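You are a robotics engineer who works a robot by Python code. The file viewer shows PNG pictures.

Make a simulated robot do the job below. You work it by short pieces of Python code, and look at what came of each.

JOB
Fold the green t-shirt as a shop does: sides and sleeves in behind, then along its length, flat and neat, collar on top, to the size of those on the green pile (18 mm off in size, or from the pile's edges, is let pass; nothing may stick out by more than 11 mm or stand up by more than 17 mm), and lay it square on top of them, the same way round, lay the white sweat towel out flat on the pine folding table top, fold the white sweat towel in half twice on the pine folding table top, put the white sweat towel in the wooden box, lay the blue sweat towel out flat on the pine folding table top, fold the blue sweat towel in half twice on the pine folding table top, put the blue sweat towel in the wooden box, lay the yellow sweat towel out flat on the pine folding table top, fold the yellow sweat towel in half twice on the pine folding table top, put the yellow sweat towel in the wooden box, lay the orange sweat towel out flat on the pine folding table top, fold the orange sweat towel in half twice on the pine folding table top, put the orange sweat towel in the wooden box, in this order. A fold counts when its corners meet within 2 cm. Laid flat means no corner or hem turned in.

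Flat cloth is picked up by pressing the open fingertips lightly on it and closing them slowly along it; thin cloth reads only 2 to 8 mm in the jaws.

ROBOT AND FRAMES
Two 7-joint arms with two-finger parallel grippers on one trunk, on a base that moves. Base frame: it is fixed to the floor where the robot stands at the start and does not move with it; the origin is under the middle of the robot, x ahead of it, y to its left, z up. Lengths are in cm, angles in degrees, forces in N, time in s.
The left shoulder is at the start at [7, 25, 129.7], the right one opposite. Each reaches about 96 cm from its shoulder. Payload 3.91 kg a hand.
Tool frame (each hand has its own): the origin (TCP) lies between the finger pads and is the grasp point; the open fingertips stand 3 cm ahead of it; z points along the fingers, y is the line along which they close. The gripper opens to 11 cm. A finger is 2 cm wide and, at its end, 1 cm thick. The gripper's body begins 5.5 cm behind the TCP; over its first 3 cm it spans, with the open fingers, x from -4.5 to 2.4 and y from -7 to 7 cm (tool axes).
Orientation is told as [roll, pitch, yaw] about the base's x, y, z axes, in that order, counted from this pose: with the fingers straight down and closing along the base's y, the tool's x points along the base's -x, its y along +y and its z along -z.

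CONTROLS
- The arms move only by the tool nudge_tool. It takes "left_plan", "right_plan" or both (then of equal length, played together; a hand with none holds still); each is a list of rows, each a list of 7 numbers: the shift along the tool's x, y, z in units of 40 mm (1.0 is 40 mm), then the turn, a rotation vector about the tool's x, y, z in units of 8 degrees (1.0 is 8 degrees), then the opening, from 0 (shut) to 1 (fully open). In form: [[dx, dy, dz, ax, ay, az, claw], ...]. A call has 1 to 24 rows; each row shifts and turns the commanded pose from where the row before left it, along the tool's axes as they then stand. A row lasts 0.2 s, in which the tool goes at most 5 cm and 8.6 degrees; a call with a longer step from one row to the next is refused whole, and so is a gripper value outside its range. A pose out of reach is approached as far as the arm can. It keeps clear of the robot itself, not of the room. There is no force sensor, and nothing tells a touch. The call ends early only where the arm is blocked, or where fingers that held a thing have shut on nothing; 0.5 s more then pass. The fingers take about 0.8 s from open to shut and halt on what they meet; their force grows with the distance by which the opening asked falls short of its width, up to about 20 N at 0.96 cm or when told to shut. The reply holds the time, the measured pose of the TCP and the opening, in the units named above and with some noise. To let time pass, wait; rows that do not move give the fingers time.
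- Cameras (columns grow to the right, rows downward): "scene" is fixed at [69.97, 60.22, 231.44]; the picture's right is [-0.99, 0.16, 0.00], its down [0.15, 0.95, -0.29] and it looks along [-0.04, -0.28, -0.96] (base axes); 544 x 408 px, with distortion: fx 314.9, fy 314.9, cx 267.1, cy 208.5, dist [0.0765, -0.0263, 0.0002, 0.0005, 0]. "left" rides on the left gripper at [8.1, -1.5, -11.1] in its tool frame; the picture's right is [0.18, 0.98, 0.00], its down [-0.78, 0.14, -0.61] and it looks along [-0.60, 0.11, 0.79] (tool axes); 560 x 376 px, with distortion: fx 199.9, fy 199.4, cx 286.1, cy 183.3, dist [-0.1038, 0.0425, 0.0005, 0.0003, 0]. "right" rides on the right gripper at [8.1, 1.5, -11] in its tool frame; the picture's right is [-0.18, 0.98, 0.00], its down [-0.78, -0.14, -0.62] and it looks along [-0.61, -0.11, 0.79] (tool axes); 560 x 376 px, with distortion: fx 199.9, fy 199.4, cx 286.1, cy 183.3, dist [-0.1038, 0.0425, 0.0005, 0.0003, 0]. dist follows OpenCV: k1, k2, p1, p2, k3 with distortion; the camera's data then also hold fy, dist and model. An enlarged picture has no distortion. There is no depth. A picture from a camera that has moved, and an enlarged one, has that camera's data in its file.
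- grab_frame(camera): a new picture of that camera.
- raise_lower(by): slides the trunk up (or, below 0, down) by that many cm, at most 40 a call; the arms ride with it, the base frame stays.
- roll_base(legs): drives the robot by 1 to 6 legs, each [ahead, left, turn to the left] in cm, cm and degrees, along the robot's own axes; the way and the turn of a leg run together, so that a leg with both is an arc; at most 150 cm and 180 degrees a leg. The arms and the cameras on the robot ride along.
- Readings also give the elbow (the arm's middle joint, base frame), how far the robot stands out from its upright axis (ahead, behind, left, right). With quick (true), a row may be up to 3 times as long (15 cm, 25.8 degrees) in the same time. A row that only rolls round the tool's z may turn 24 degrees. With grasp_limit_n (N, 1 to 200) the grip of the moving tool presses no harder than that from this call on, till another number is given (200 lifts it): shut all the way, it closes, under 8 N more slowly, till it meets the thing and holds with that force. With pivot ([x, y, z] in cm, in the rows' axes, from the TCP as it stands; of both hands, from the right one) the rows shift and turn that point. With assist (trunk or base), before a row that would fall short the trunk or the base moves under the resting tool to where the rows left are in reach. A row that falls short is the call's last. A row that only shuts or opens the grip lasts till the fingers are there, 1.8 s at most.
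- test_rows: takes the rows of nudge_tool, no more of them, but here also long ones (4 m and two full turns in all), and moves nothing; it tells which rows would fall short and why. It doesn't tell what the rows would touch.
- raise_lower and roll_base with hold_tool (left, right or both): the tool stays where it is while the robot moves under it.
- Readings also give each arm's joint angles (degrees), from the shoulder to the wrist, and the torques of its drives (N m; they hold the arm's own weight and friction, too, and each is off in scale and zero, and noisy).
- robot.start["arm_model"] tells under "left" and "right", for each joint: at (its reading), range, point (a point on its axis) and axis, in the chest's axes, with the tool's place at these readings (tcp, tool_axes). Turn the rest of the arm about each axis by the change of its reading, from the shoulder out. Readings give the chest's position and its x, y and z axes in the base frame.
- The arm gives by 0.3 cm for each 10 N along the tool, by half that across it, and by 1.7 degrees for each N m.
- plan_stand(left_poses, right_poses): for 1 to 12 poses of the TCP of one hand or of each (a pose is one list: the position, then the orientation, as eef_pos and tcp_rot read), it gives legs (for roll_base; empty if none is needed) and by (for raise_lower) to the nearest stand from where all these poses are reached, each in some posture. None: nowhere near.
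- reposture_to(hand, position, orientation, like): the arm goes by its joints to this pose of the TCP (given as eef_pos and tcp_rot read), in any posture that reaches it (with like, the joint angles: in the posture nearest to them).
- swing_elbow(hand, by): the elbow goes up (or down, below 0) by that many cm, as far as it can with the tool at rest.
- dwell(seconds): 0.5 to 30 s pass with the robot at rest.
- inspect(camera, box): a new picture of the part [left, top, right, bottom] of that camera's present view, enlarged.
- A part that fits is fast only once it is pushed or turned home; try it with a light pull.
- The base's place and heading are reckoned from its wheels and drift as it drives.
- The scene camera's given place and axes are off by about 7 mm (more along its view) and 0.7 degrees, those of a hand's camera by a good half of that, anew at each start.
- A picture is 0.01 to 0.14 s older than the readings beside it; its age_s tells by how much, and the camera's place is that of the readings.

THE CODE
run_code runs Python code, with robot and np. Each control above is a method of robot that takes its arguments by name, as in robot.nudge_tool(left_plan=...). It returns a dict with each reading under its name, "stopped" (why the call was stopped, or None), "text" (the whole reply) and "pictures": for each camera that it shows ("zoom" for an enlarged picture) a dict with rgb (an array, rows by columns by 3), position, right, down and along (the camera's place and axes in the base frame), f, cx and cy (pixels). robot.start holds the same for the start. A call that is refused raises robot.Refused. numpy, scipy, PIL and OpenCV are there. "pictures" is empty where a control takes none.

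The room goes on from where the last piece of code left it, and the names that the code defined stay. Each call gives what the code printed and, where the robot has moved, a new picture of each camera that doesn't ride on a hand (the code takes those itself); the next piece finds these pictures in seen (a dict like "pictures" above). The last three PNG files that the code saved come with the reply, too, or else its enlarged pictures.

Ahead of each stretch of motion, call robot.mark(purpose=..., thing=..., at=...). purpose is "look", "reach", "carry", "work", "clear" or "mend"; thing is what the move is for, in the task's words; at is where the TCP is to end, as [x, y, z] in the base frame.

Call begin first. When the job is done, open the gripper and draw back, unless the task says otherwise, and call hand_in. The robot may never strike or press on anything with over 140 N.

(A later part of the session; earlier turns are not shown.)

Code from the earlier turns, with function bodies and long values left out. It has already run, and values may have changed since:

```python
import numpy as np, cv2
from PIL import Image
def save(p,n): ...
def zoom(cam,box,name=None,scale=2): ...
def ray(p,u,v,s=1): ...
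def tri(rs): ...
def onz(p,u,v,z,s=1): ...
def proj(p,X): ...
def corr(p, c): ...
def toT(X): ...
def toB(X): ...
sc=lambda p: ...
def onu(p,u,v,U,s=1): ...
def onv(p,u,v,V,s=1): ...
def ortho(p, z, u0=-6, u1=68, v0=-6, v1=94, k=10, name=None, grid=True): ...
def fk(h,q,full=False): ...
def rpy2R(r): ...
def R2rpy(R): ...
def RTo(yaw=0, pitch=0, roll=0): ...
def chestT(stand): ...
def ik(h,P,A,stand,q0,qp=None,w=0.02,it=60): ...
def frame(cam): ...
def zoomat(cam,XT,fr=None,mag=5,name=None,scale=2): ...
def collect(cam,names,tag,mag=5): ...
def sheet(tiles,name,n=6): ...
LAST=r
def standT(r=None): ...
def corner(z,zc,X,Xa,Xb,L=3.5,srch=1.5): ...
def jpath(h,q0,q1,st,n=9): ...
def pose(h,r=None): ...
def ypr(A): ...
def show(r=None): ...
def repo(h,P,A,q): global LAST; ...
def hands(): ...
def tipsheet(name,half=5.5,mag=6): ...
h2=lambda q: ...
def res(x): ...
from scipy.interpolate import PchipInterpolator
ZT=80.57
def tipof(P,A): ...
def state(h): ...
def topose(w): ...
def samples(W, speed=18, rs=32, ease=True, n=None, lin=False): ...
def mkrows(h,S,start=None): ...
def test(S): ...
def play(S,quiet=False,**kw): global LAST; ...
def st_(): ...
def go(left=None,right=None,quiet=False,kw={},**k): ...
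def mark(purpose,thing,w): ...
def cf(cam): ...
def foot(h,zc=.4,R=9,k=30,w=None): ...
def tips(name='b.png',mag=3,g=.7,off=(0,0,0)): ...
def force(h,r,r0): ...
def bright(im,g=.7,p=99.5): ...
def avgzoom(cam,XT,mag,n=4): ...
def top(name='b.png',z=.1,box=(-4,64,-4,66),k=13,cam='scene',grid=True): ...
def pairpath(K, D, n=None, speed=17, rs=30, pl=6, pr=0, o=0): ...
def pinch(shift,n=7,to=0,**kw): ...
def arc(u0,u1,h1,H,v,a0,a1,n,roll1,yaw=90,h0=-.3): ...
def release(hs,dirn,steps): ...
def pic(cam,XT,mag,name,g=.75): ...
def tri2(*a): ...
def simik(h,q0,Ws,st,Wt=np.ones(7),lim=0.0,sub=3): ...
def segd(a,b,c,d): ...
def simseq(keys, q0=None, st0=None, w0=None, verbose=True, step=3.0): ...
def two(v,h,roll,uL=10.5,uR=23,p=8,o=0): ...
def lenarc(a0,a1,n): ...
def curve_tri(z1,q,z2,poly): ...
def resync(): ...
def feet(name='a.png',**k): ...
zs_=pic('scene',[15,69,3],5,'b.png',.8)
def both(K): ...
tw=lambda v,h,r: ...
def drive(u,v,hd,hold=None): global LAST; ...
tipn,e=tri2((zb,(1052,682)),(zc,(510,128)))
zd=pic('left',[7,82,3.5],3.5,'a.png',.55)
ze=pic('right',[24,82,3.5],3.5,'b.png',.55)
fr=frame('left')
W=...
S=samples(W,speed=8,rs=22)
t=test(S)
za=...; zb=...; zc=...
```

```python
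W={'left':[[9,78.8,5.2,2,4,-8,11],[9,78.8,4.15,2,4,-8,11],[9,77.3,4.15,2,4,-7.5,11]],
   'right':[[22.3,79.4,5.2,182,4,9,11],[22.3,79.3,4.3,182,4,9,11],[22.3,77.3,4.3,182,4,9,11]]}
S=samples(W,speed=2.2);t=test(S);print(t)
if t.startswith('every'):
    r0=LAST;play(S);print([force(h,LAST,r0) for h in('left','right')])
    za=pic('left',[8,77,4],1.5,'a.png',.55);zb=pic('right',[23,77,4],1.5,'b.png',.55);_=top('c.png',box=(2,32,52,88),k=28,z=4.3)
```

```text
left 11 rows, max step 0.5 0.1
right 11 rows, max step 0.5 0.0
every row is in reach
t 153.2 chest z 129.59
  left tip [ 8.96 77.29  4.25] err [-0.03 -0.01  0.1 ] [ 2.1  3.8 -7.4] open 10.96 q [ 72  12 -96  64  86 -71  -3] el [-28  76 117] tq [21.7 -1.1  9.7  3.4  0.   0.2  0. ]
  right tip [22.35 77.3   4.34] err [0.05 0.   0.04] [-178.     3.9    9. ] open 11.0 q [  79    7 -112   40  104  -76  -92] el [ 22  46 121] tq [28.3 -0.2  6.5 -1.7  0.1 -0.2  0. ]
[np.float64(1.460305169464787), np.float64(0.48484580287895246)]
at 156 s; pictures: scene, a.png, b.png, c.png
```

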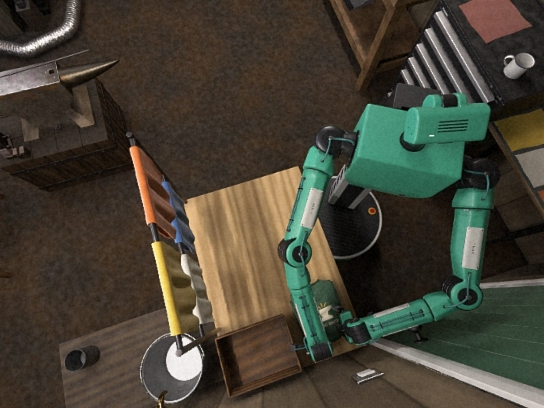

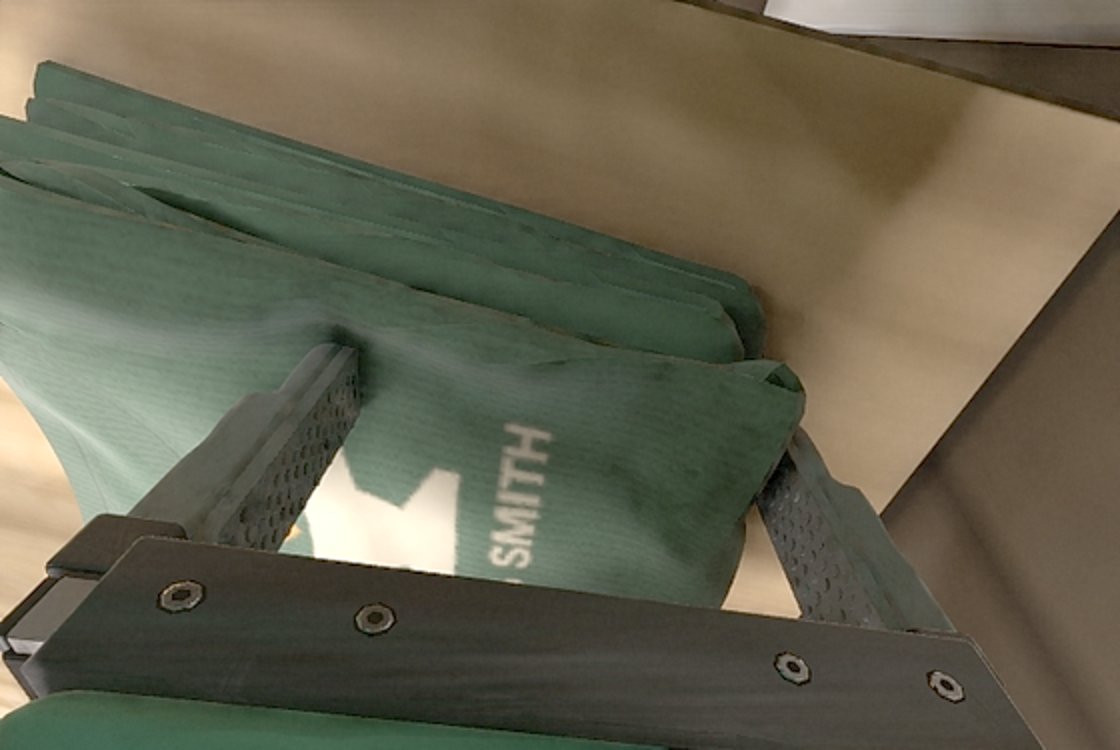

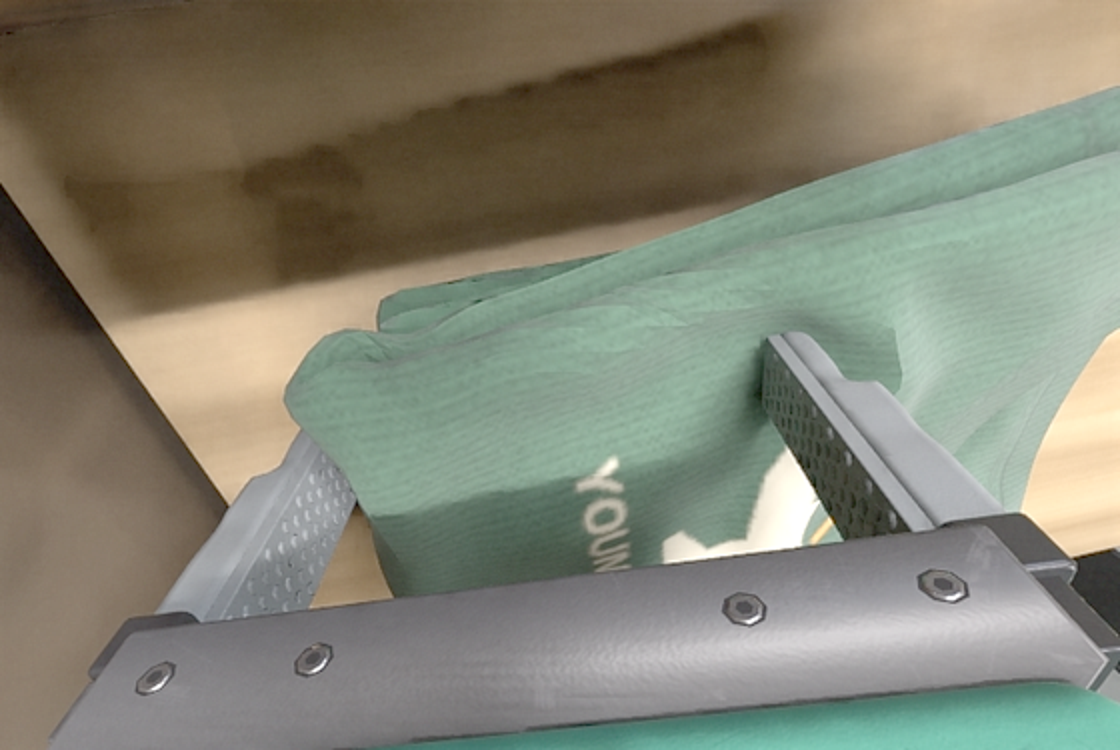

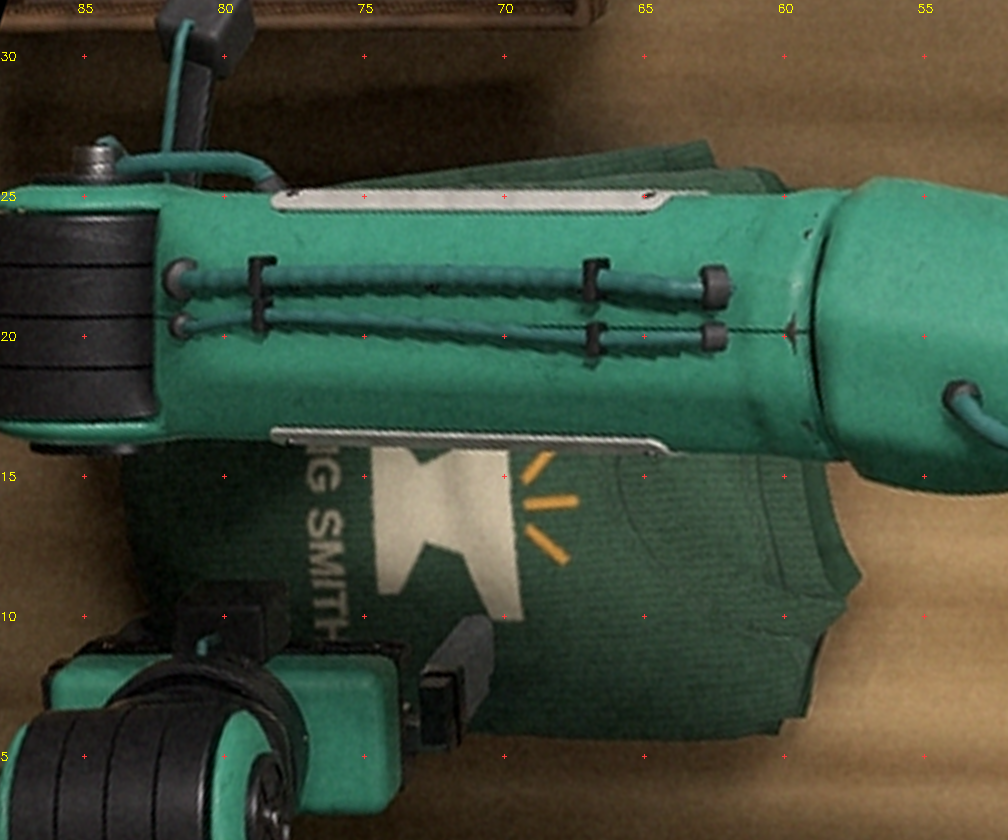

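```python
def fromB(h,u,vB,hB,o,th):
    # outer (wall-side) pad tip at (vB,hB); th>0: that finger is the lower one
    g=(o+.6)/2 if o>0 else .65;t=np.radians(th)
    return [u,vB-g*np.cos(t),hB+g*np.sin(t),2 if h=='left' else 182,4,-th if h=='left' else th,o]
W={h:[fromB(h,u,82.7,4.4,10.6,7.5),fromB(h,u,82.2,5.8,8.5,6),fromB(h,u,81.5,7.2,5,4)] for h,u in(('left',9),('right',22.3))}
S=samples(W,speed=2.6);t=test(S);print(t)
if t.startswith('every'):
    mark('mend','green t-shirt',S['left'][-1]);play(S)
    za=pic('left',[8,80,6],2.2,'a.png',.55);zb=pic('right',[23,80,6],2.2,'b.png',.55)
```

```text
left 10 rows, max step 0.5 0.7
right 10 rows, max step 0.5 0.7
every row is in reach
t 163.8 chest z 129.61
  left tip [ 8.98 78.72  7.44] err [-0.02  0.02  0.04] [ 2.3  4.  -4.2] open 4.95 q [ 76  13 -97  67  85 -72  -1] el [-29  77 120] tq [22.4 -0.4 10.3  2.1 -0.   0.2  0. ]
  right tip [22.31 78.69  7.43] err [-0.01 -0.02  0.04] [-177.7    3.8    3.9] open 4.91 q [  82   10 -110   47  103  -72  -89] el [ 25  45 123] tq [28.1 -0.8  7.5 -2.3  0.2 -0.1  0. ]
at 164 s; pictures: scene, a.png, b.png
```

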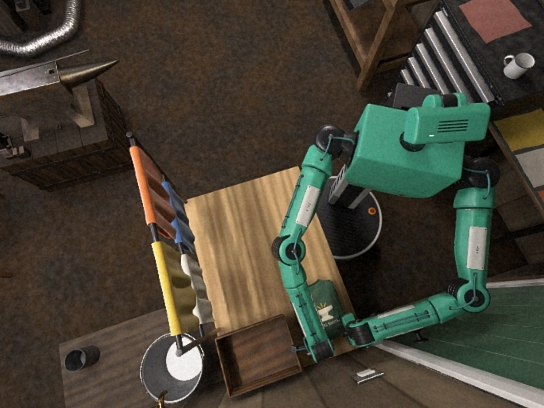

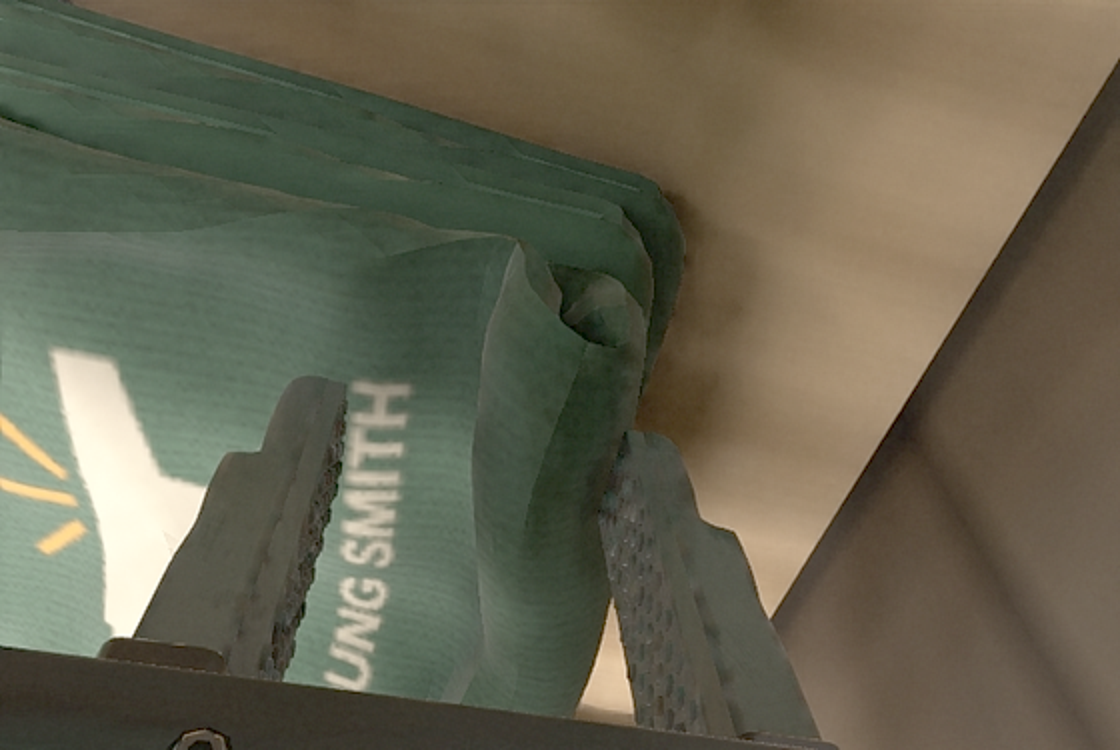

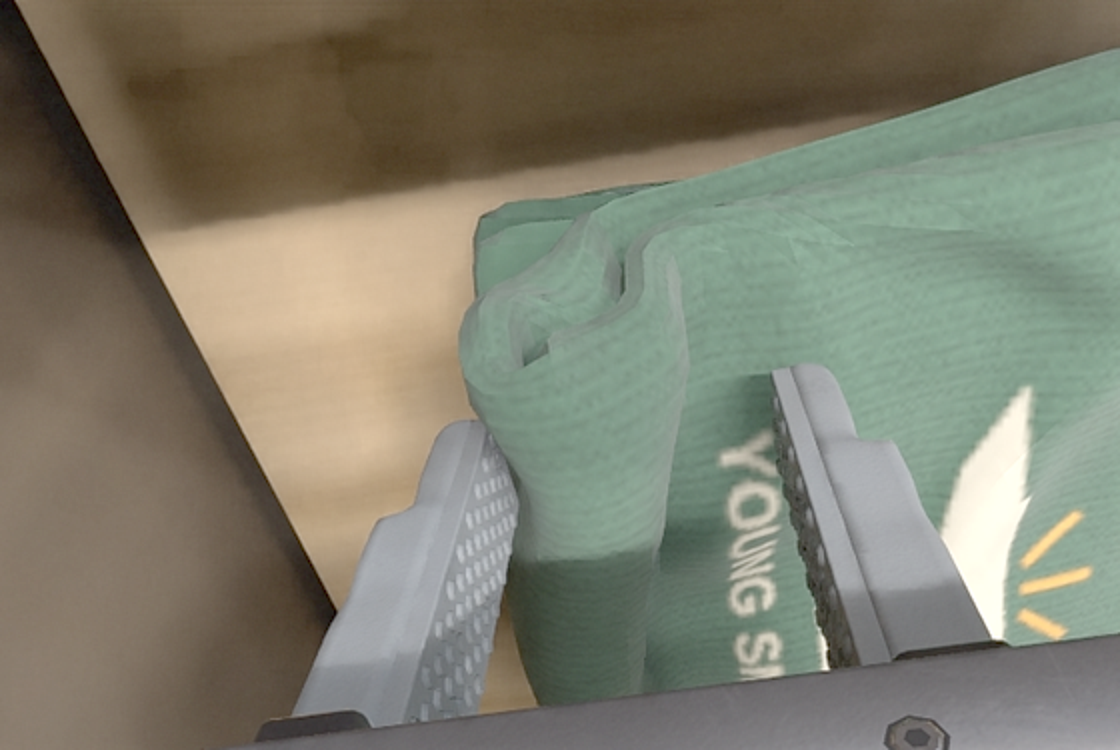

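```python
def onU(z,q,U): 
    X=onu(z,*q,U,2);return np.round(X[1:]-[0,ZT],2)
print('right edge u=24.9');[print(' ',q,onU(zb,q,24.9)) for q in[(780,215),(670,228),(640,262),(630,310),(560,345),(510,385),(470,345),(490,295),(560,262),(600,212),(700,185)]]
print('left edge u=6.2');[print(' ',q,onU(za,q,6.2)) for q in[(400,230),(515,238),(545,275),(565,320),(600,345),(640,320),(610,278),(560,265)]]
for h in('left','right'):
    P,A=pose(h);print(h,[ (P+A@np.array([0,s*2.75,3]))[1:]-[0,ZT] for s in(-1,1)])
```

```text
right edge u=24.9
  (780, 215) [75.11  3.54]
  (670, 228) [77.4   3.25]
  (640, 262) [78.17  4.81]
  (630, 310) [78.53  6.92]
  (560, 345) [79.81  7.85]
  (510, 385) [80.64  8.97]
  (470, 345) [81.42  7.28]
  (490, 295) [81.17  5.23]
  (560, 262) [79.77  4.13]
  (600, 212) [78.83  1.55]
  (700, 185) [76.43  0.84]
left edge u=6.2
  (400, 230) [76.21  4.52]
  (515, 238) [78.49  3.32]
  (545, 275) [79.21  4.89]
  (565, 320) [79.65  6.74]
  (600, 345) [80.3  7.4]
  (640, 320) [81.12  5.89]
  (610, 278) [80.57  4.17]
  (560, 265) [79.5   4.17]
left [array([75.98,  7.64]), array([81.46,  7.23])]
right [array([81.43,  7.25]), array([75.95,  7.62])]
at 164 s; pictures: none, as the robot has not moved
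```

```python
W={h:[fromB(h,u,81.5,6.8,4.0,-3),fromB(h,u,81.3,6.4,2.8,-7),fromB(h,u,81.0,6.2,1.6,-7),fromB(h,u,80.7,6.1,0,-6)] for h,u in(('left',9),('right',22.3))}
S={}
for h in W:
    K=np.vstack([state(h),W[h]]);K[0,3]=K[1,3];S[h]=PchipInterpolator(np.arange(5),K)(np.arange(1,13)/3)
t=test(S);print(t)
if t.startswith('every'):
    play(S);za=pic('left',[8,80,6],2.8,'a.png',.55);zb=pic('right',[23,80,6],2.8,'b.png',.55);_=top('c.png',box=(2,32,52,88),k=28,z=4.3)
```

```text
left 12 rows, max step 0.3 2.7
right 12 rows, max step 0.3 2.7
every row is in reach
t 168.1 chest z 129.54
  left tip [ 8.93 80.16  5.99] err [-0.07  0.1  -0.04] [2.  4.  6.1] open 0.77 q [  77   12 -102   70   76  -69    7] el [-28  77 120] tq [21.8 -1.1 10.4  1.2 -0.3  0.2  0.1]
  right tip [22.29 80.04  6.09] err [ 0.   -0.03  0.05] [-177.9    4.1   -6.2] open 0.81 q [  81   14 -110   54  100  -60  -85] el [ 27  43 123] tq [27.9  0.2  8.2 -1.7  0.1  0.2  0. ]
at 168 s; pictures: scene, a.png, b.png, c.png
```

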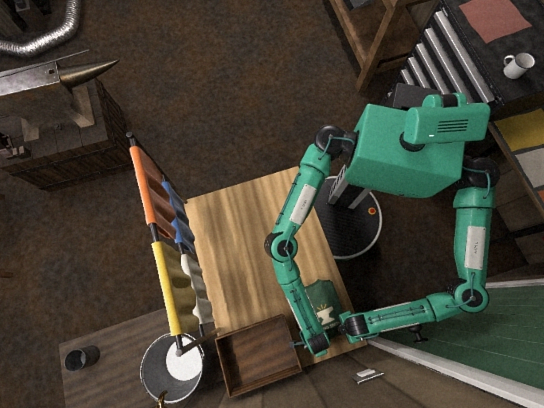

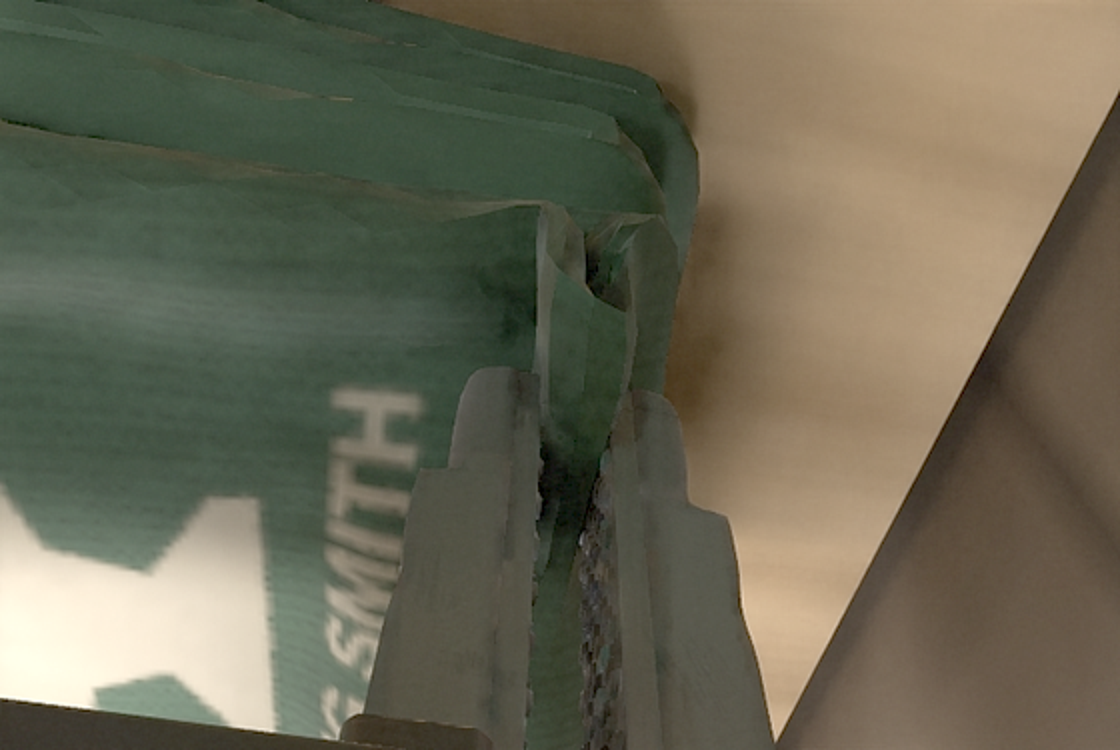

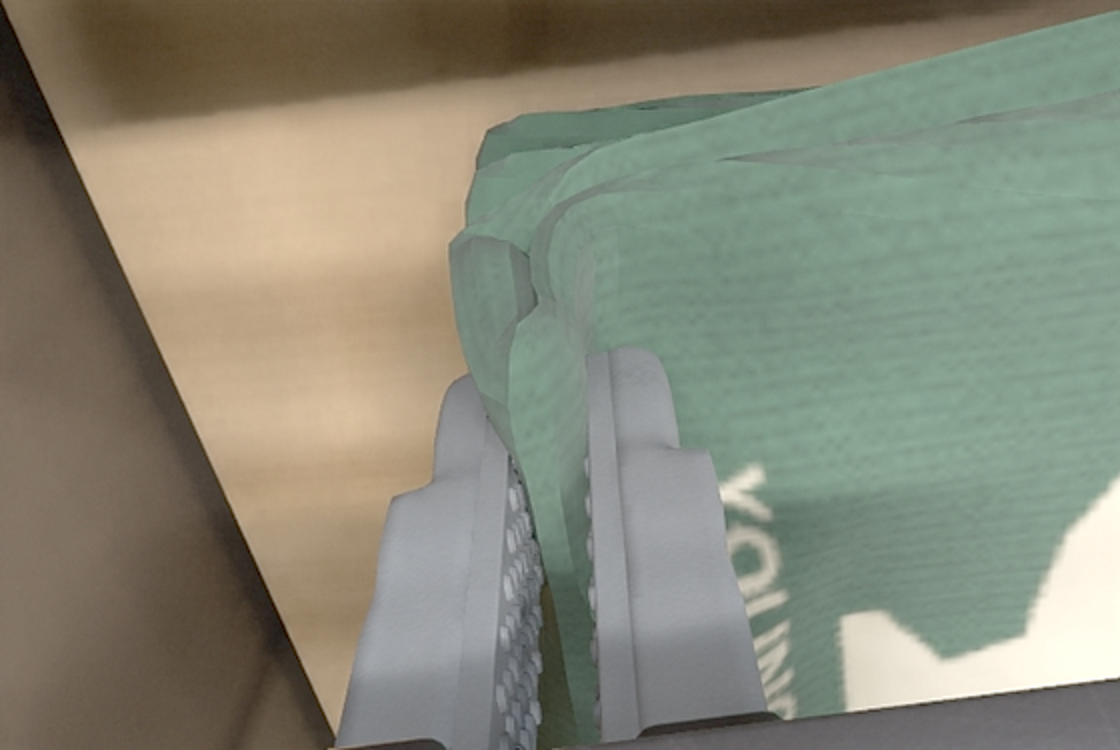

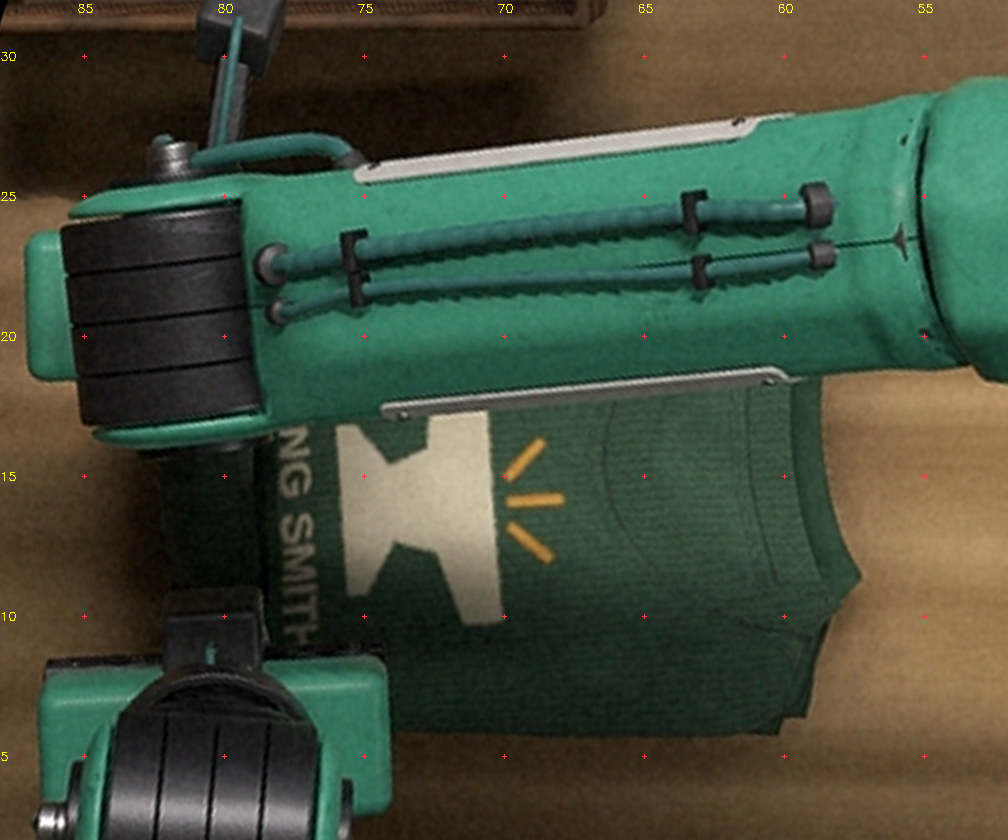

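```python
def both(K):
    L=[];R=[]
    for um,v,h,ang,r in K:
        c,s=np.cos(np.radians(ang-2)),np.sin(np.radians(ang-2))
        L.append([um-6.65*c,v-6.65*s,h,ang,4,r,0]);R.append([um+6.65*c,v+6.65*s,h,180+ang,4,-r,0])
    return {'left':L,'right':R}
S=samples(both([[15.7,78.8,8.5,2,7],[15.9,73,14.5,2,10],[16.1,65,22,2.5,13],[16.2,58.5,27.5,3,15],[16.2,53,27,3,15]]),speed=11);t=test(S);print(t)
if t.startswith('every'):
    mark('carry','green t-shirt',[8.7,79,5.3,2,4,4]);play(S)
    za=pic('left',[12,54,10],2.5,'a.png',.6);zb=pic('right',[20,54,10],2.5,'b.png',.6);zc=pic('scene',[16,55,10],6,'c.png',.7)
```

```text
left 19 rows, max step 2.5 0.8
right 19 rows, max step 2.4 0.8
every row is in reach
t 173.1 chest z 129.6
  left tip [ 9.76 52.9  27.  ] err [ 0.21  0.02 -0.  ] [ 3.2  3.9 14.9] open 0.75 q [ 94  -3 -95 102  81 -93  51] el [-18  72 132] tq [18.1  1.1 11.6  0.1 -0.4 -0.2  0. ]
  right tip [22.96 53.18 26.99] err [ 0.12  0.07 -0.01] [-176.7    4.1  -14.9] open 0.81 q [ 108   60 -112  121   91  -65  -65] el [ 39  14 135] tq [16.4 -4.3 10.4 -0.9 -0.   0.4  0.1]
at 174 s; pictures: scene, a.png, b.png, c.png
```

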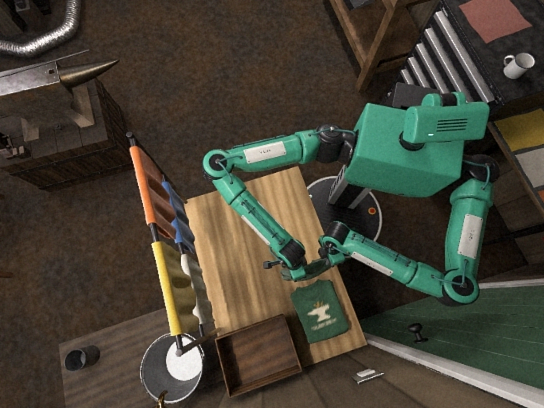

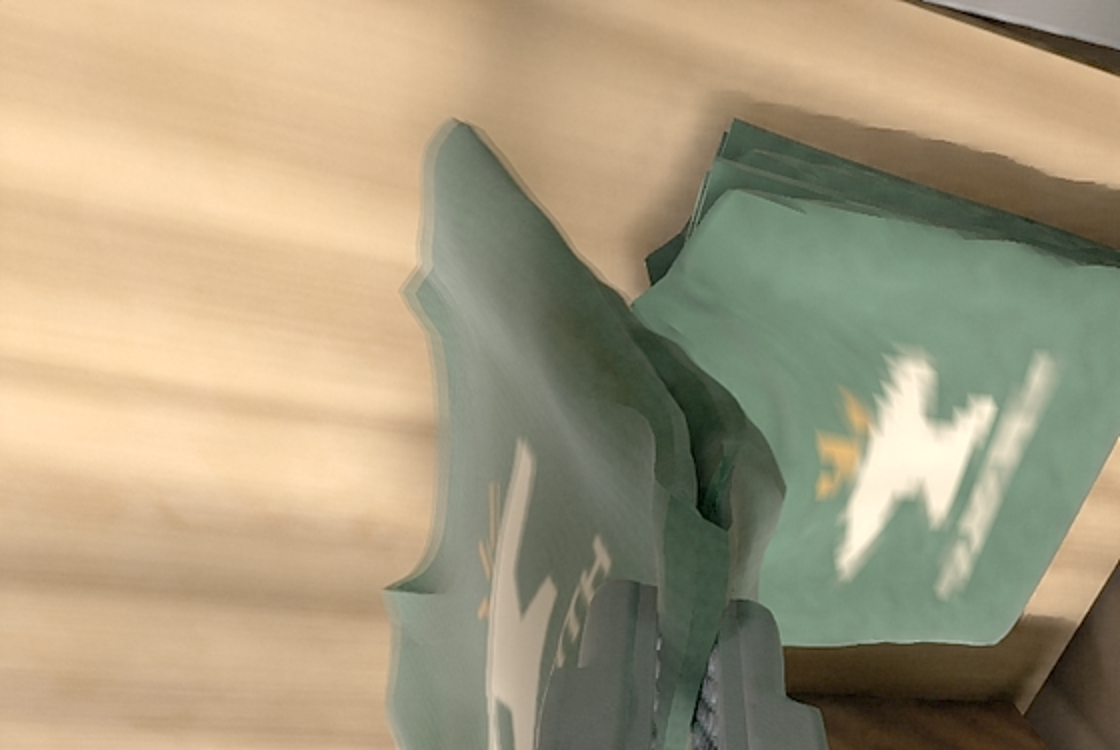

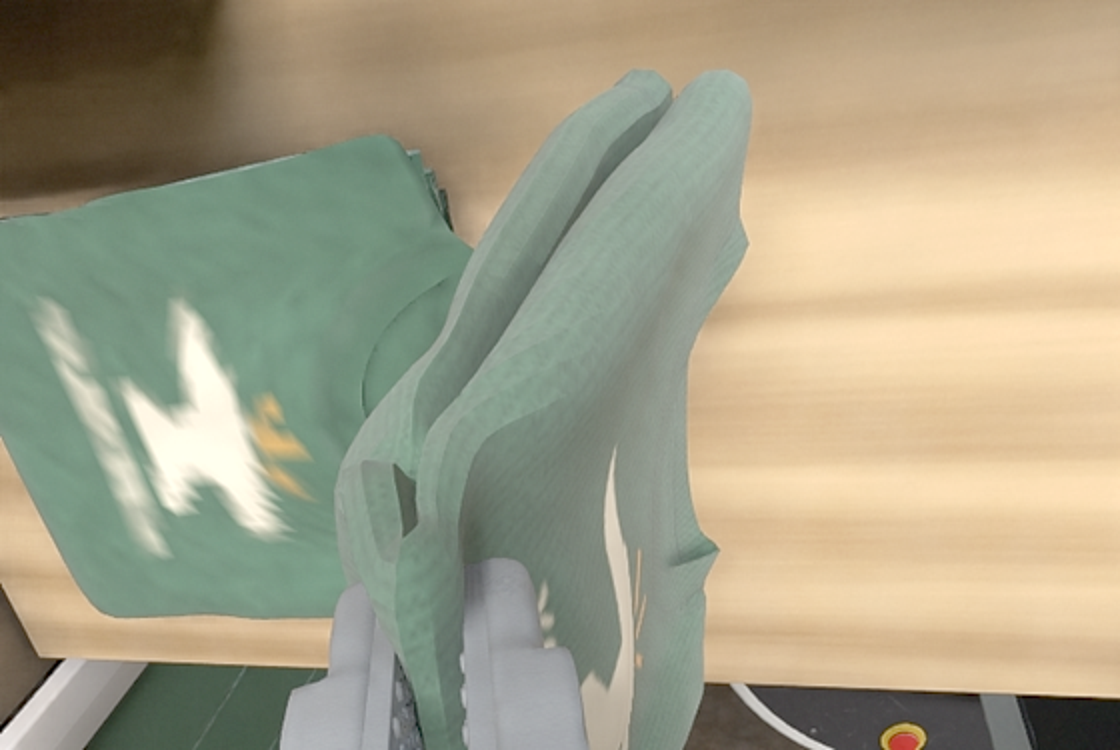

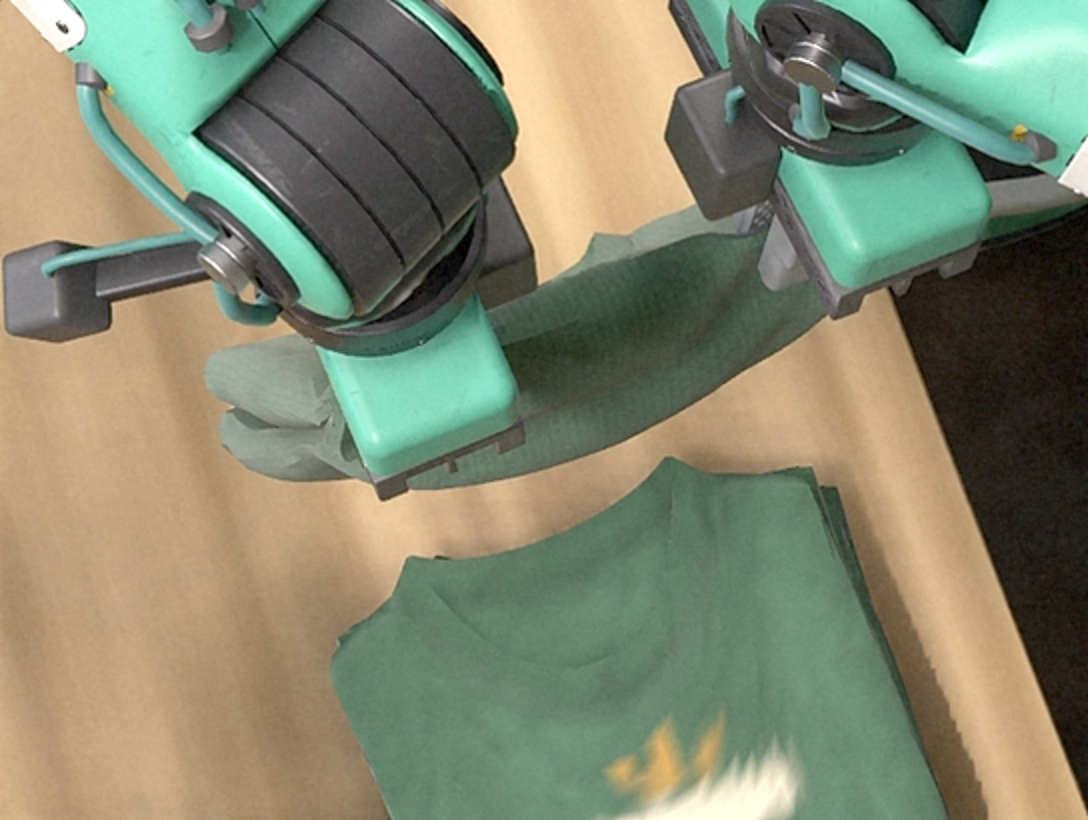

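```python
za=pic('left',[12,52,8],2.5,'a.png',.6);zb=pic('right',[20,52,8],2.5,'b.png',.6);zc=pic('scene',[16,55,10],5,'c.png',.7)
```

```text
at 174 s; pictures: a.png, b.png, c.png
```

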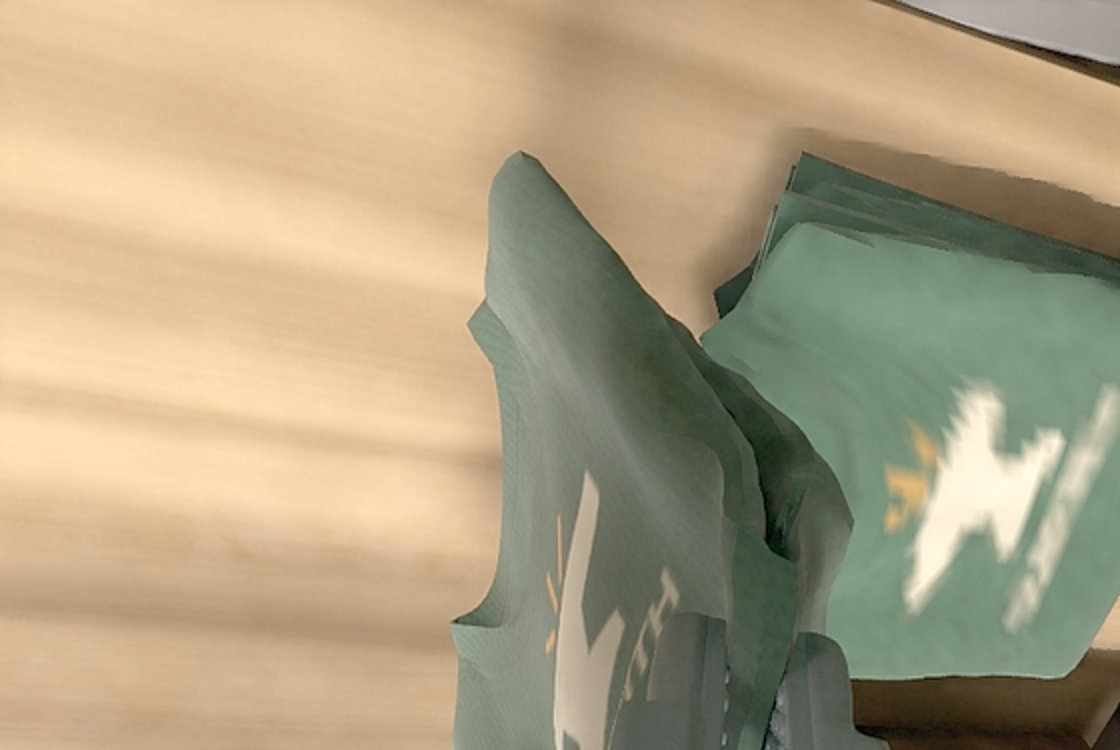

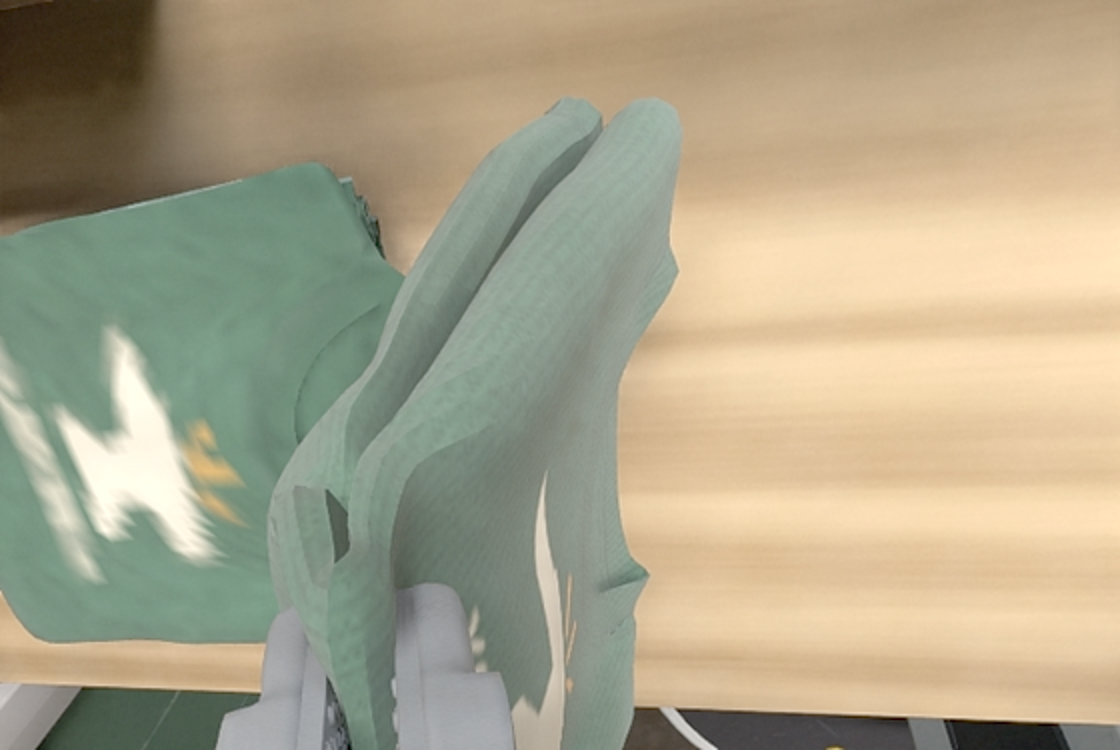

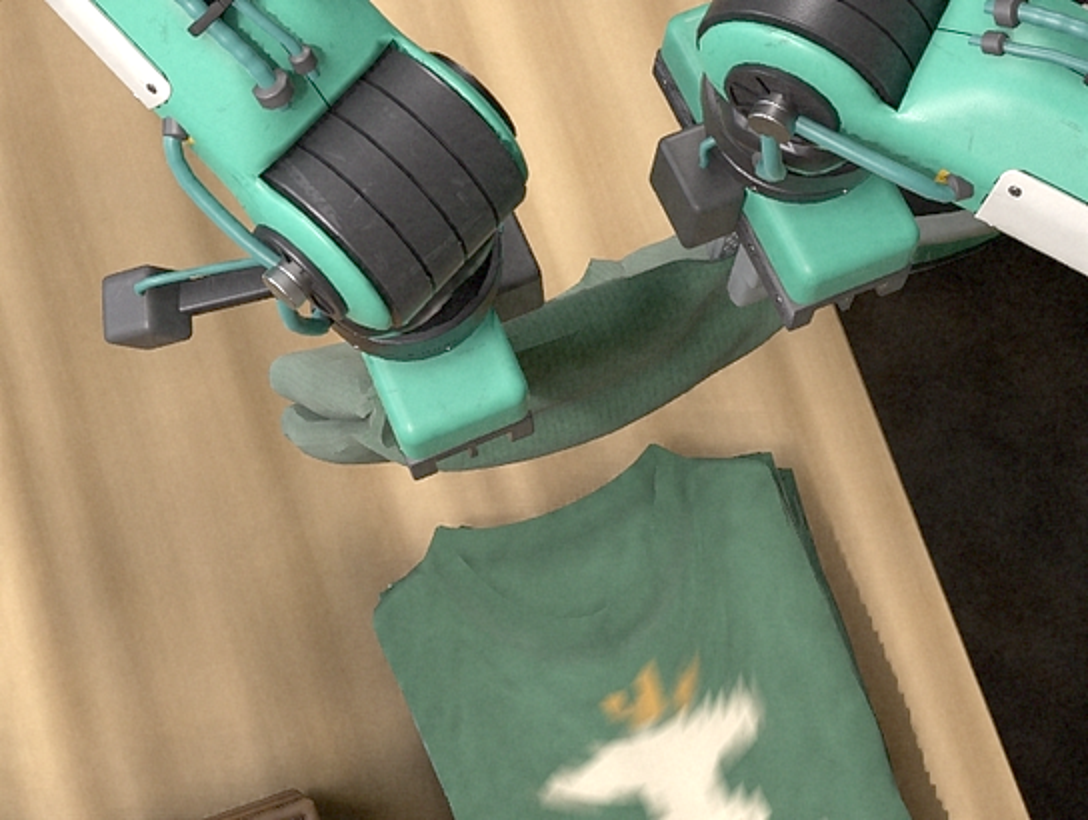

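```python
print('far tip',*tri2((za,(451,623)),(zb,(678,270))))
print('near tip',*tri2((za,(468,322)),(zb,(649,574))))
print('far shoulder',*tri2((zb,(652,97)),(zc,(270,372))))
print('far hem',*tri2((zb,(570,97)),(zc,(282,418))))
for hh in(6,7,8):print('near shoulder',toT(onz(za,521,152,ZT+hh,2)))
```

```text
far tip [22.77 48.58  5.46] [0.17 0.17]
near tip [11.33 48.71  4.78] [0.09 0.09]
far shoulder [27.28 49.29  6.41] [0.31 0.31]
far hem [27.63 51.45  8.03] [0.39 0.39]
near shoulder [ 5.99 49.98 86.57]
near shoulder [ 5.84 49.9  87.57]
near shoulder [ 5.7  49.83 88.57]
at 174 s; pictures: none, as the robot has not moved
```

```python
S=samples(both([[15.9,55,23.6,2.5,15],[15.9,59,21.8,2.5,14],[15.85,63,20.3,2.3,13],[15.75,67.5,17,2,11],[15.6,72,13.2,2,9],[15.5,76,9.4,2,7],[15.45,78.2,6.6,2,4]]),speed=9);t=test(S);print(t)
if t.startswith('every'):
    play(S);za=pic('left',[8,70,5],1.3,'a.png',.6);zb=pic('right',[24,70,5],1.3,'b.png',.6);_=top('c.png',box=(2,32,52,88),k=28,z=4.5)
```

```text
left 22 rows, max step 1.8 1.3
right 22 rows, max step 1.8 1.3
every row is in reach
t 179.2 chest z 129.57
  left tip [ 8.79 78.25  6.6 ] err [-0.    0.06  0.  ] [2.  3.9 3.8] open 0.75 q [  77   12 -101   72   77  -70    8] el [-28  77 121] tq [22.6 -0.1 10.3  1.5 -0.2  0.1  0. ]
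  right tip [22.01 78.27  6.7 ] err [-0.07  0.06  0.09] [-178.     4.3   -4.1] open 0.81 q [  83   16 -111   58  100  -62  -83] el [ 28  42 124] tq [28.2  0.5  8.3 -1.1  0.1  0.2  0.1]
at 179 s; pictures: scene, a.png, b.png, c.png
```

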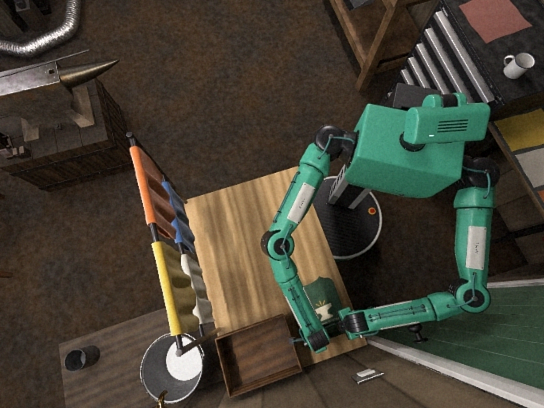

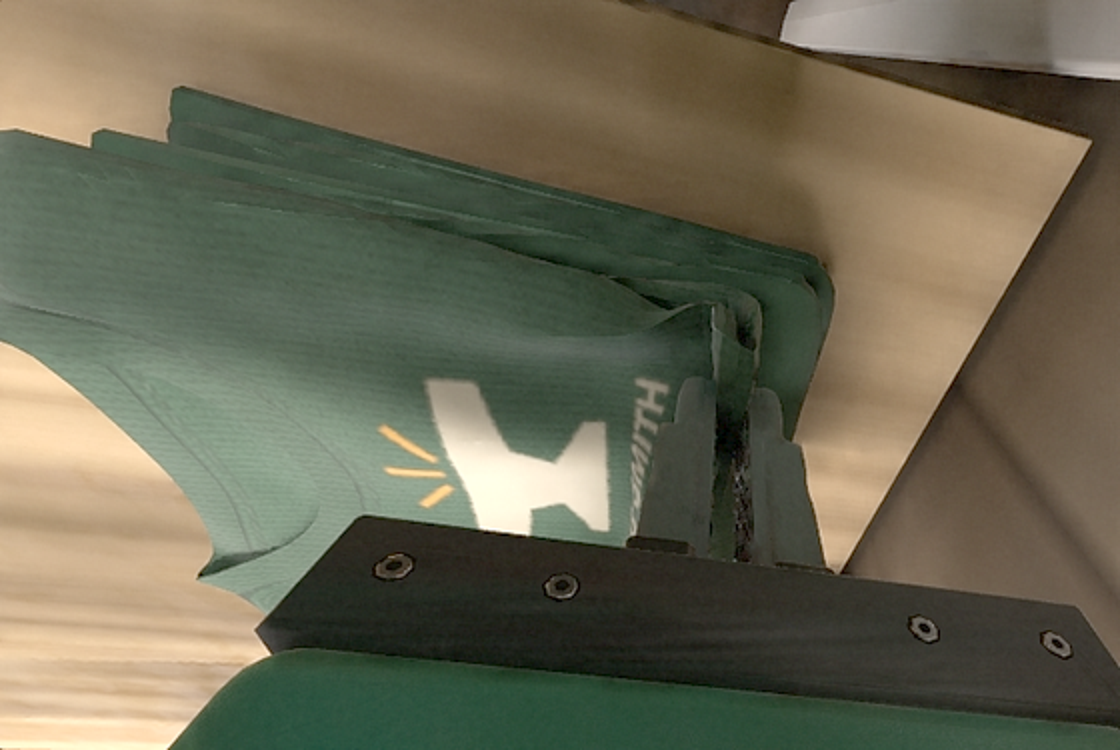

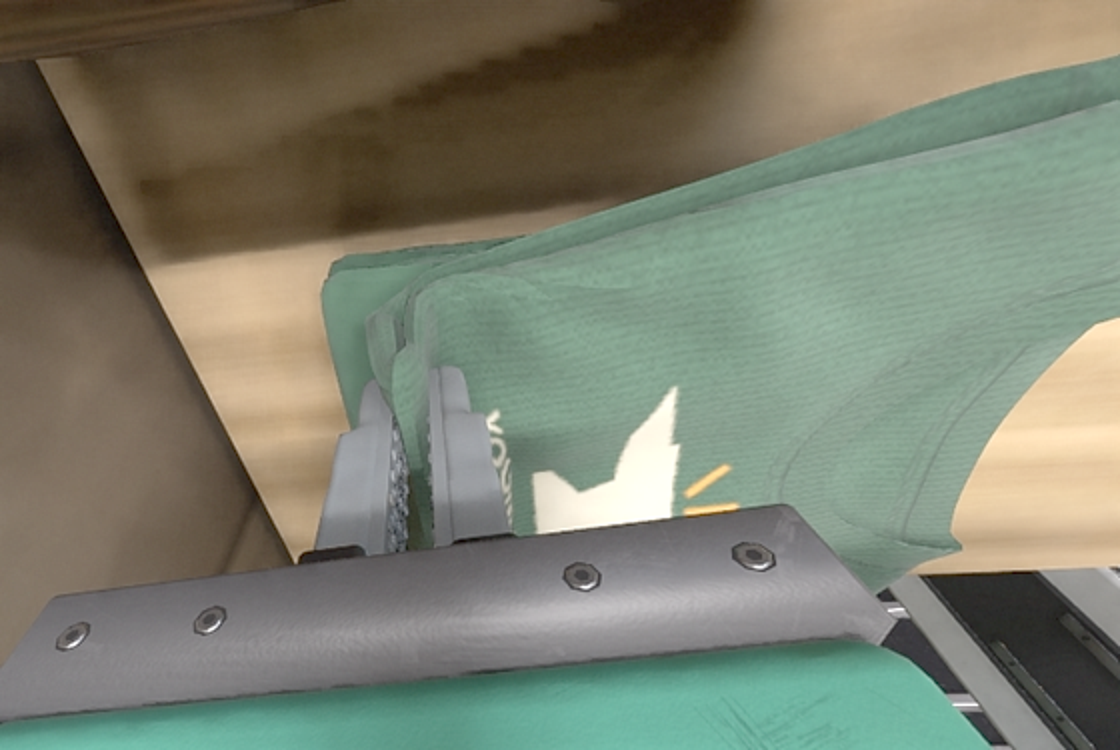

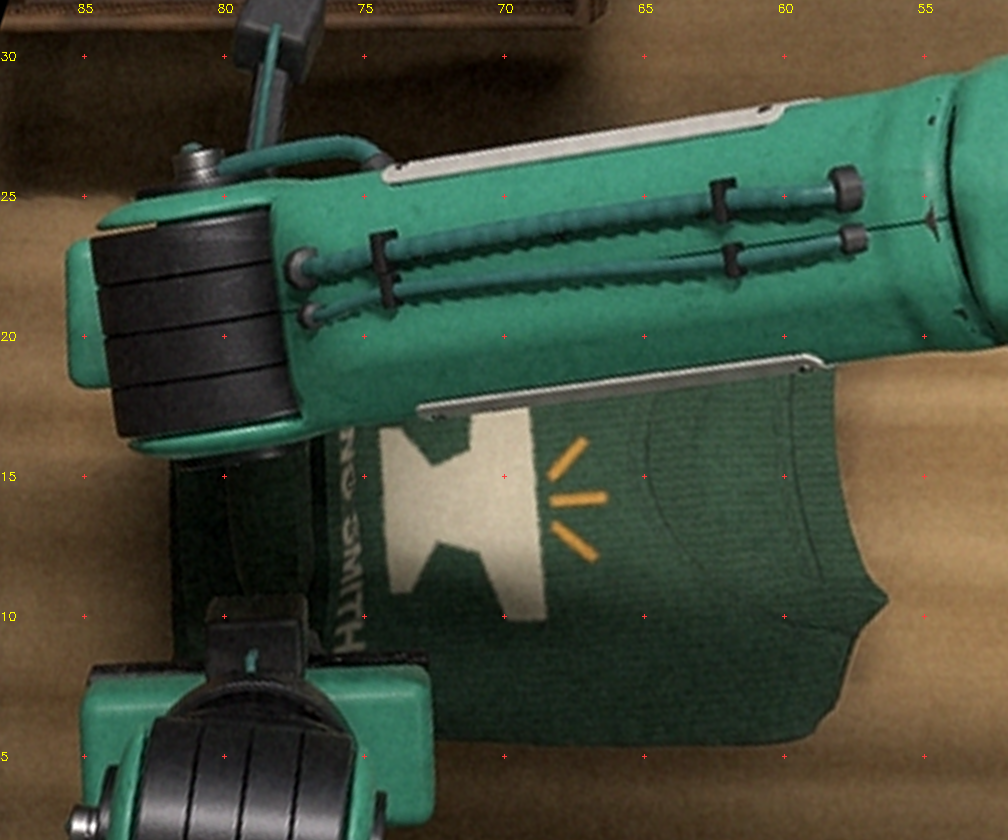

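```python
K=[(15.45,78.3,6.1,4,0),(15.45,78.45,5.6,4,0),(15.45,78.5,5.35,4,0),(15.45,78.55,5.3,5,1.3),(15.45,78.65,5.35,7,1.9),(15.45,79.05,5.45,11,1.9),(15.45,79.65,5.55,15,1.9),(15.45,80.3,5.5,18,1.9),(15.45,80.8,5.3,19,1.9),(15.45,80.9,4.9,19,1.9),(15.45,80.85,5.7,19,1.9),(15.45,80.5,7.4,19,1.9),(15.45,79.4,9.7,18,2)]
B=both([[a,b,c,2,r] for a,b,c,r,o in K]);S={h:np.array(B[h]) for h in B}
for h in S:S[h][:,6]=[k[4] for k in K]
mark('clear','green t-shirt',S['left'][-1])
play(S);za=pic('left',[8,72,5],1.3,'a.png',.6);zb=pic('right',[24,72,5],1.3,'b.png',.6);_=top('c.png',box=(2,32,52,88),k=28,z=4.5)
```

```text
t 182.6 chest z 129.59
  left tip [ 8.84 79.49  9.72] err [0.06 0.08 0.01] [ 2.1  3.7 18.2] open 1.89 q [  82   11 -106   79   66  -73   20] el [-27  77 124] tq [21.4 -0.9 10.5  0.9 -0.4 -0.1  0.1]
  right tip [22.08 79.48  9.75] err [-0.01  0.08  0.04] [-177.7    4.1  -18.1] open 1.87 q [  85   23 -110   71   92  -49  -75] el [ 31  39 126] tq [26.4 -0.1  9.5 -0.7  0.1  0.3  0. ]
at 183 s; pictures: scene, a.png, b.png, c.png
```

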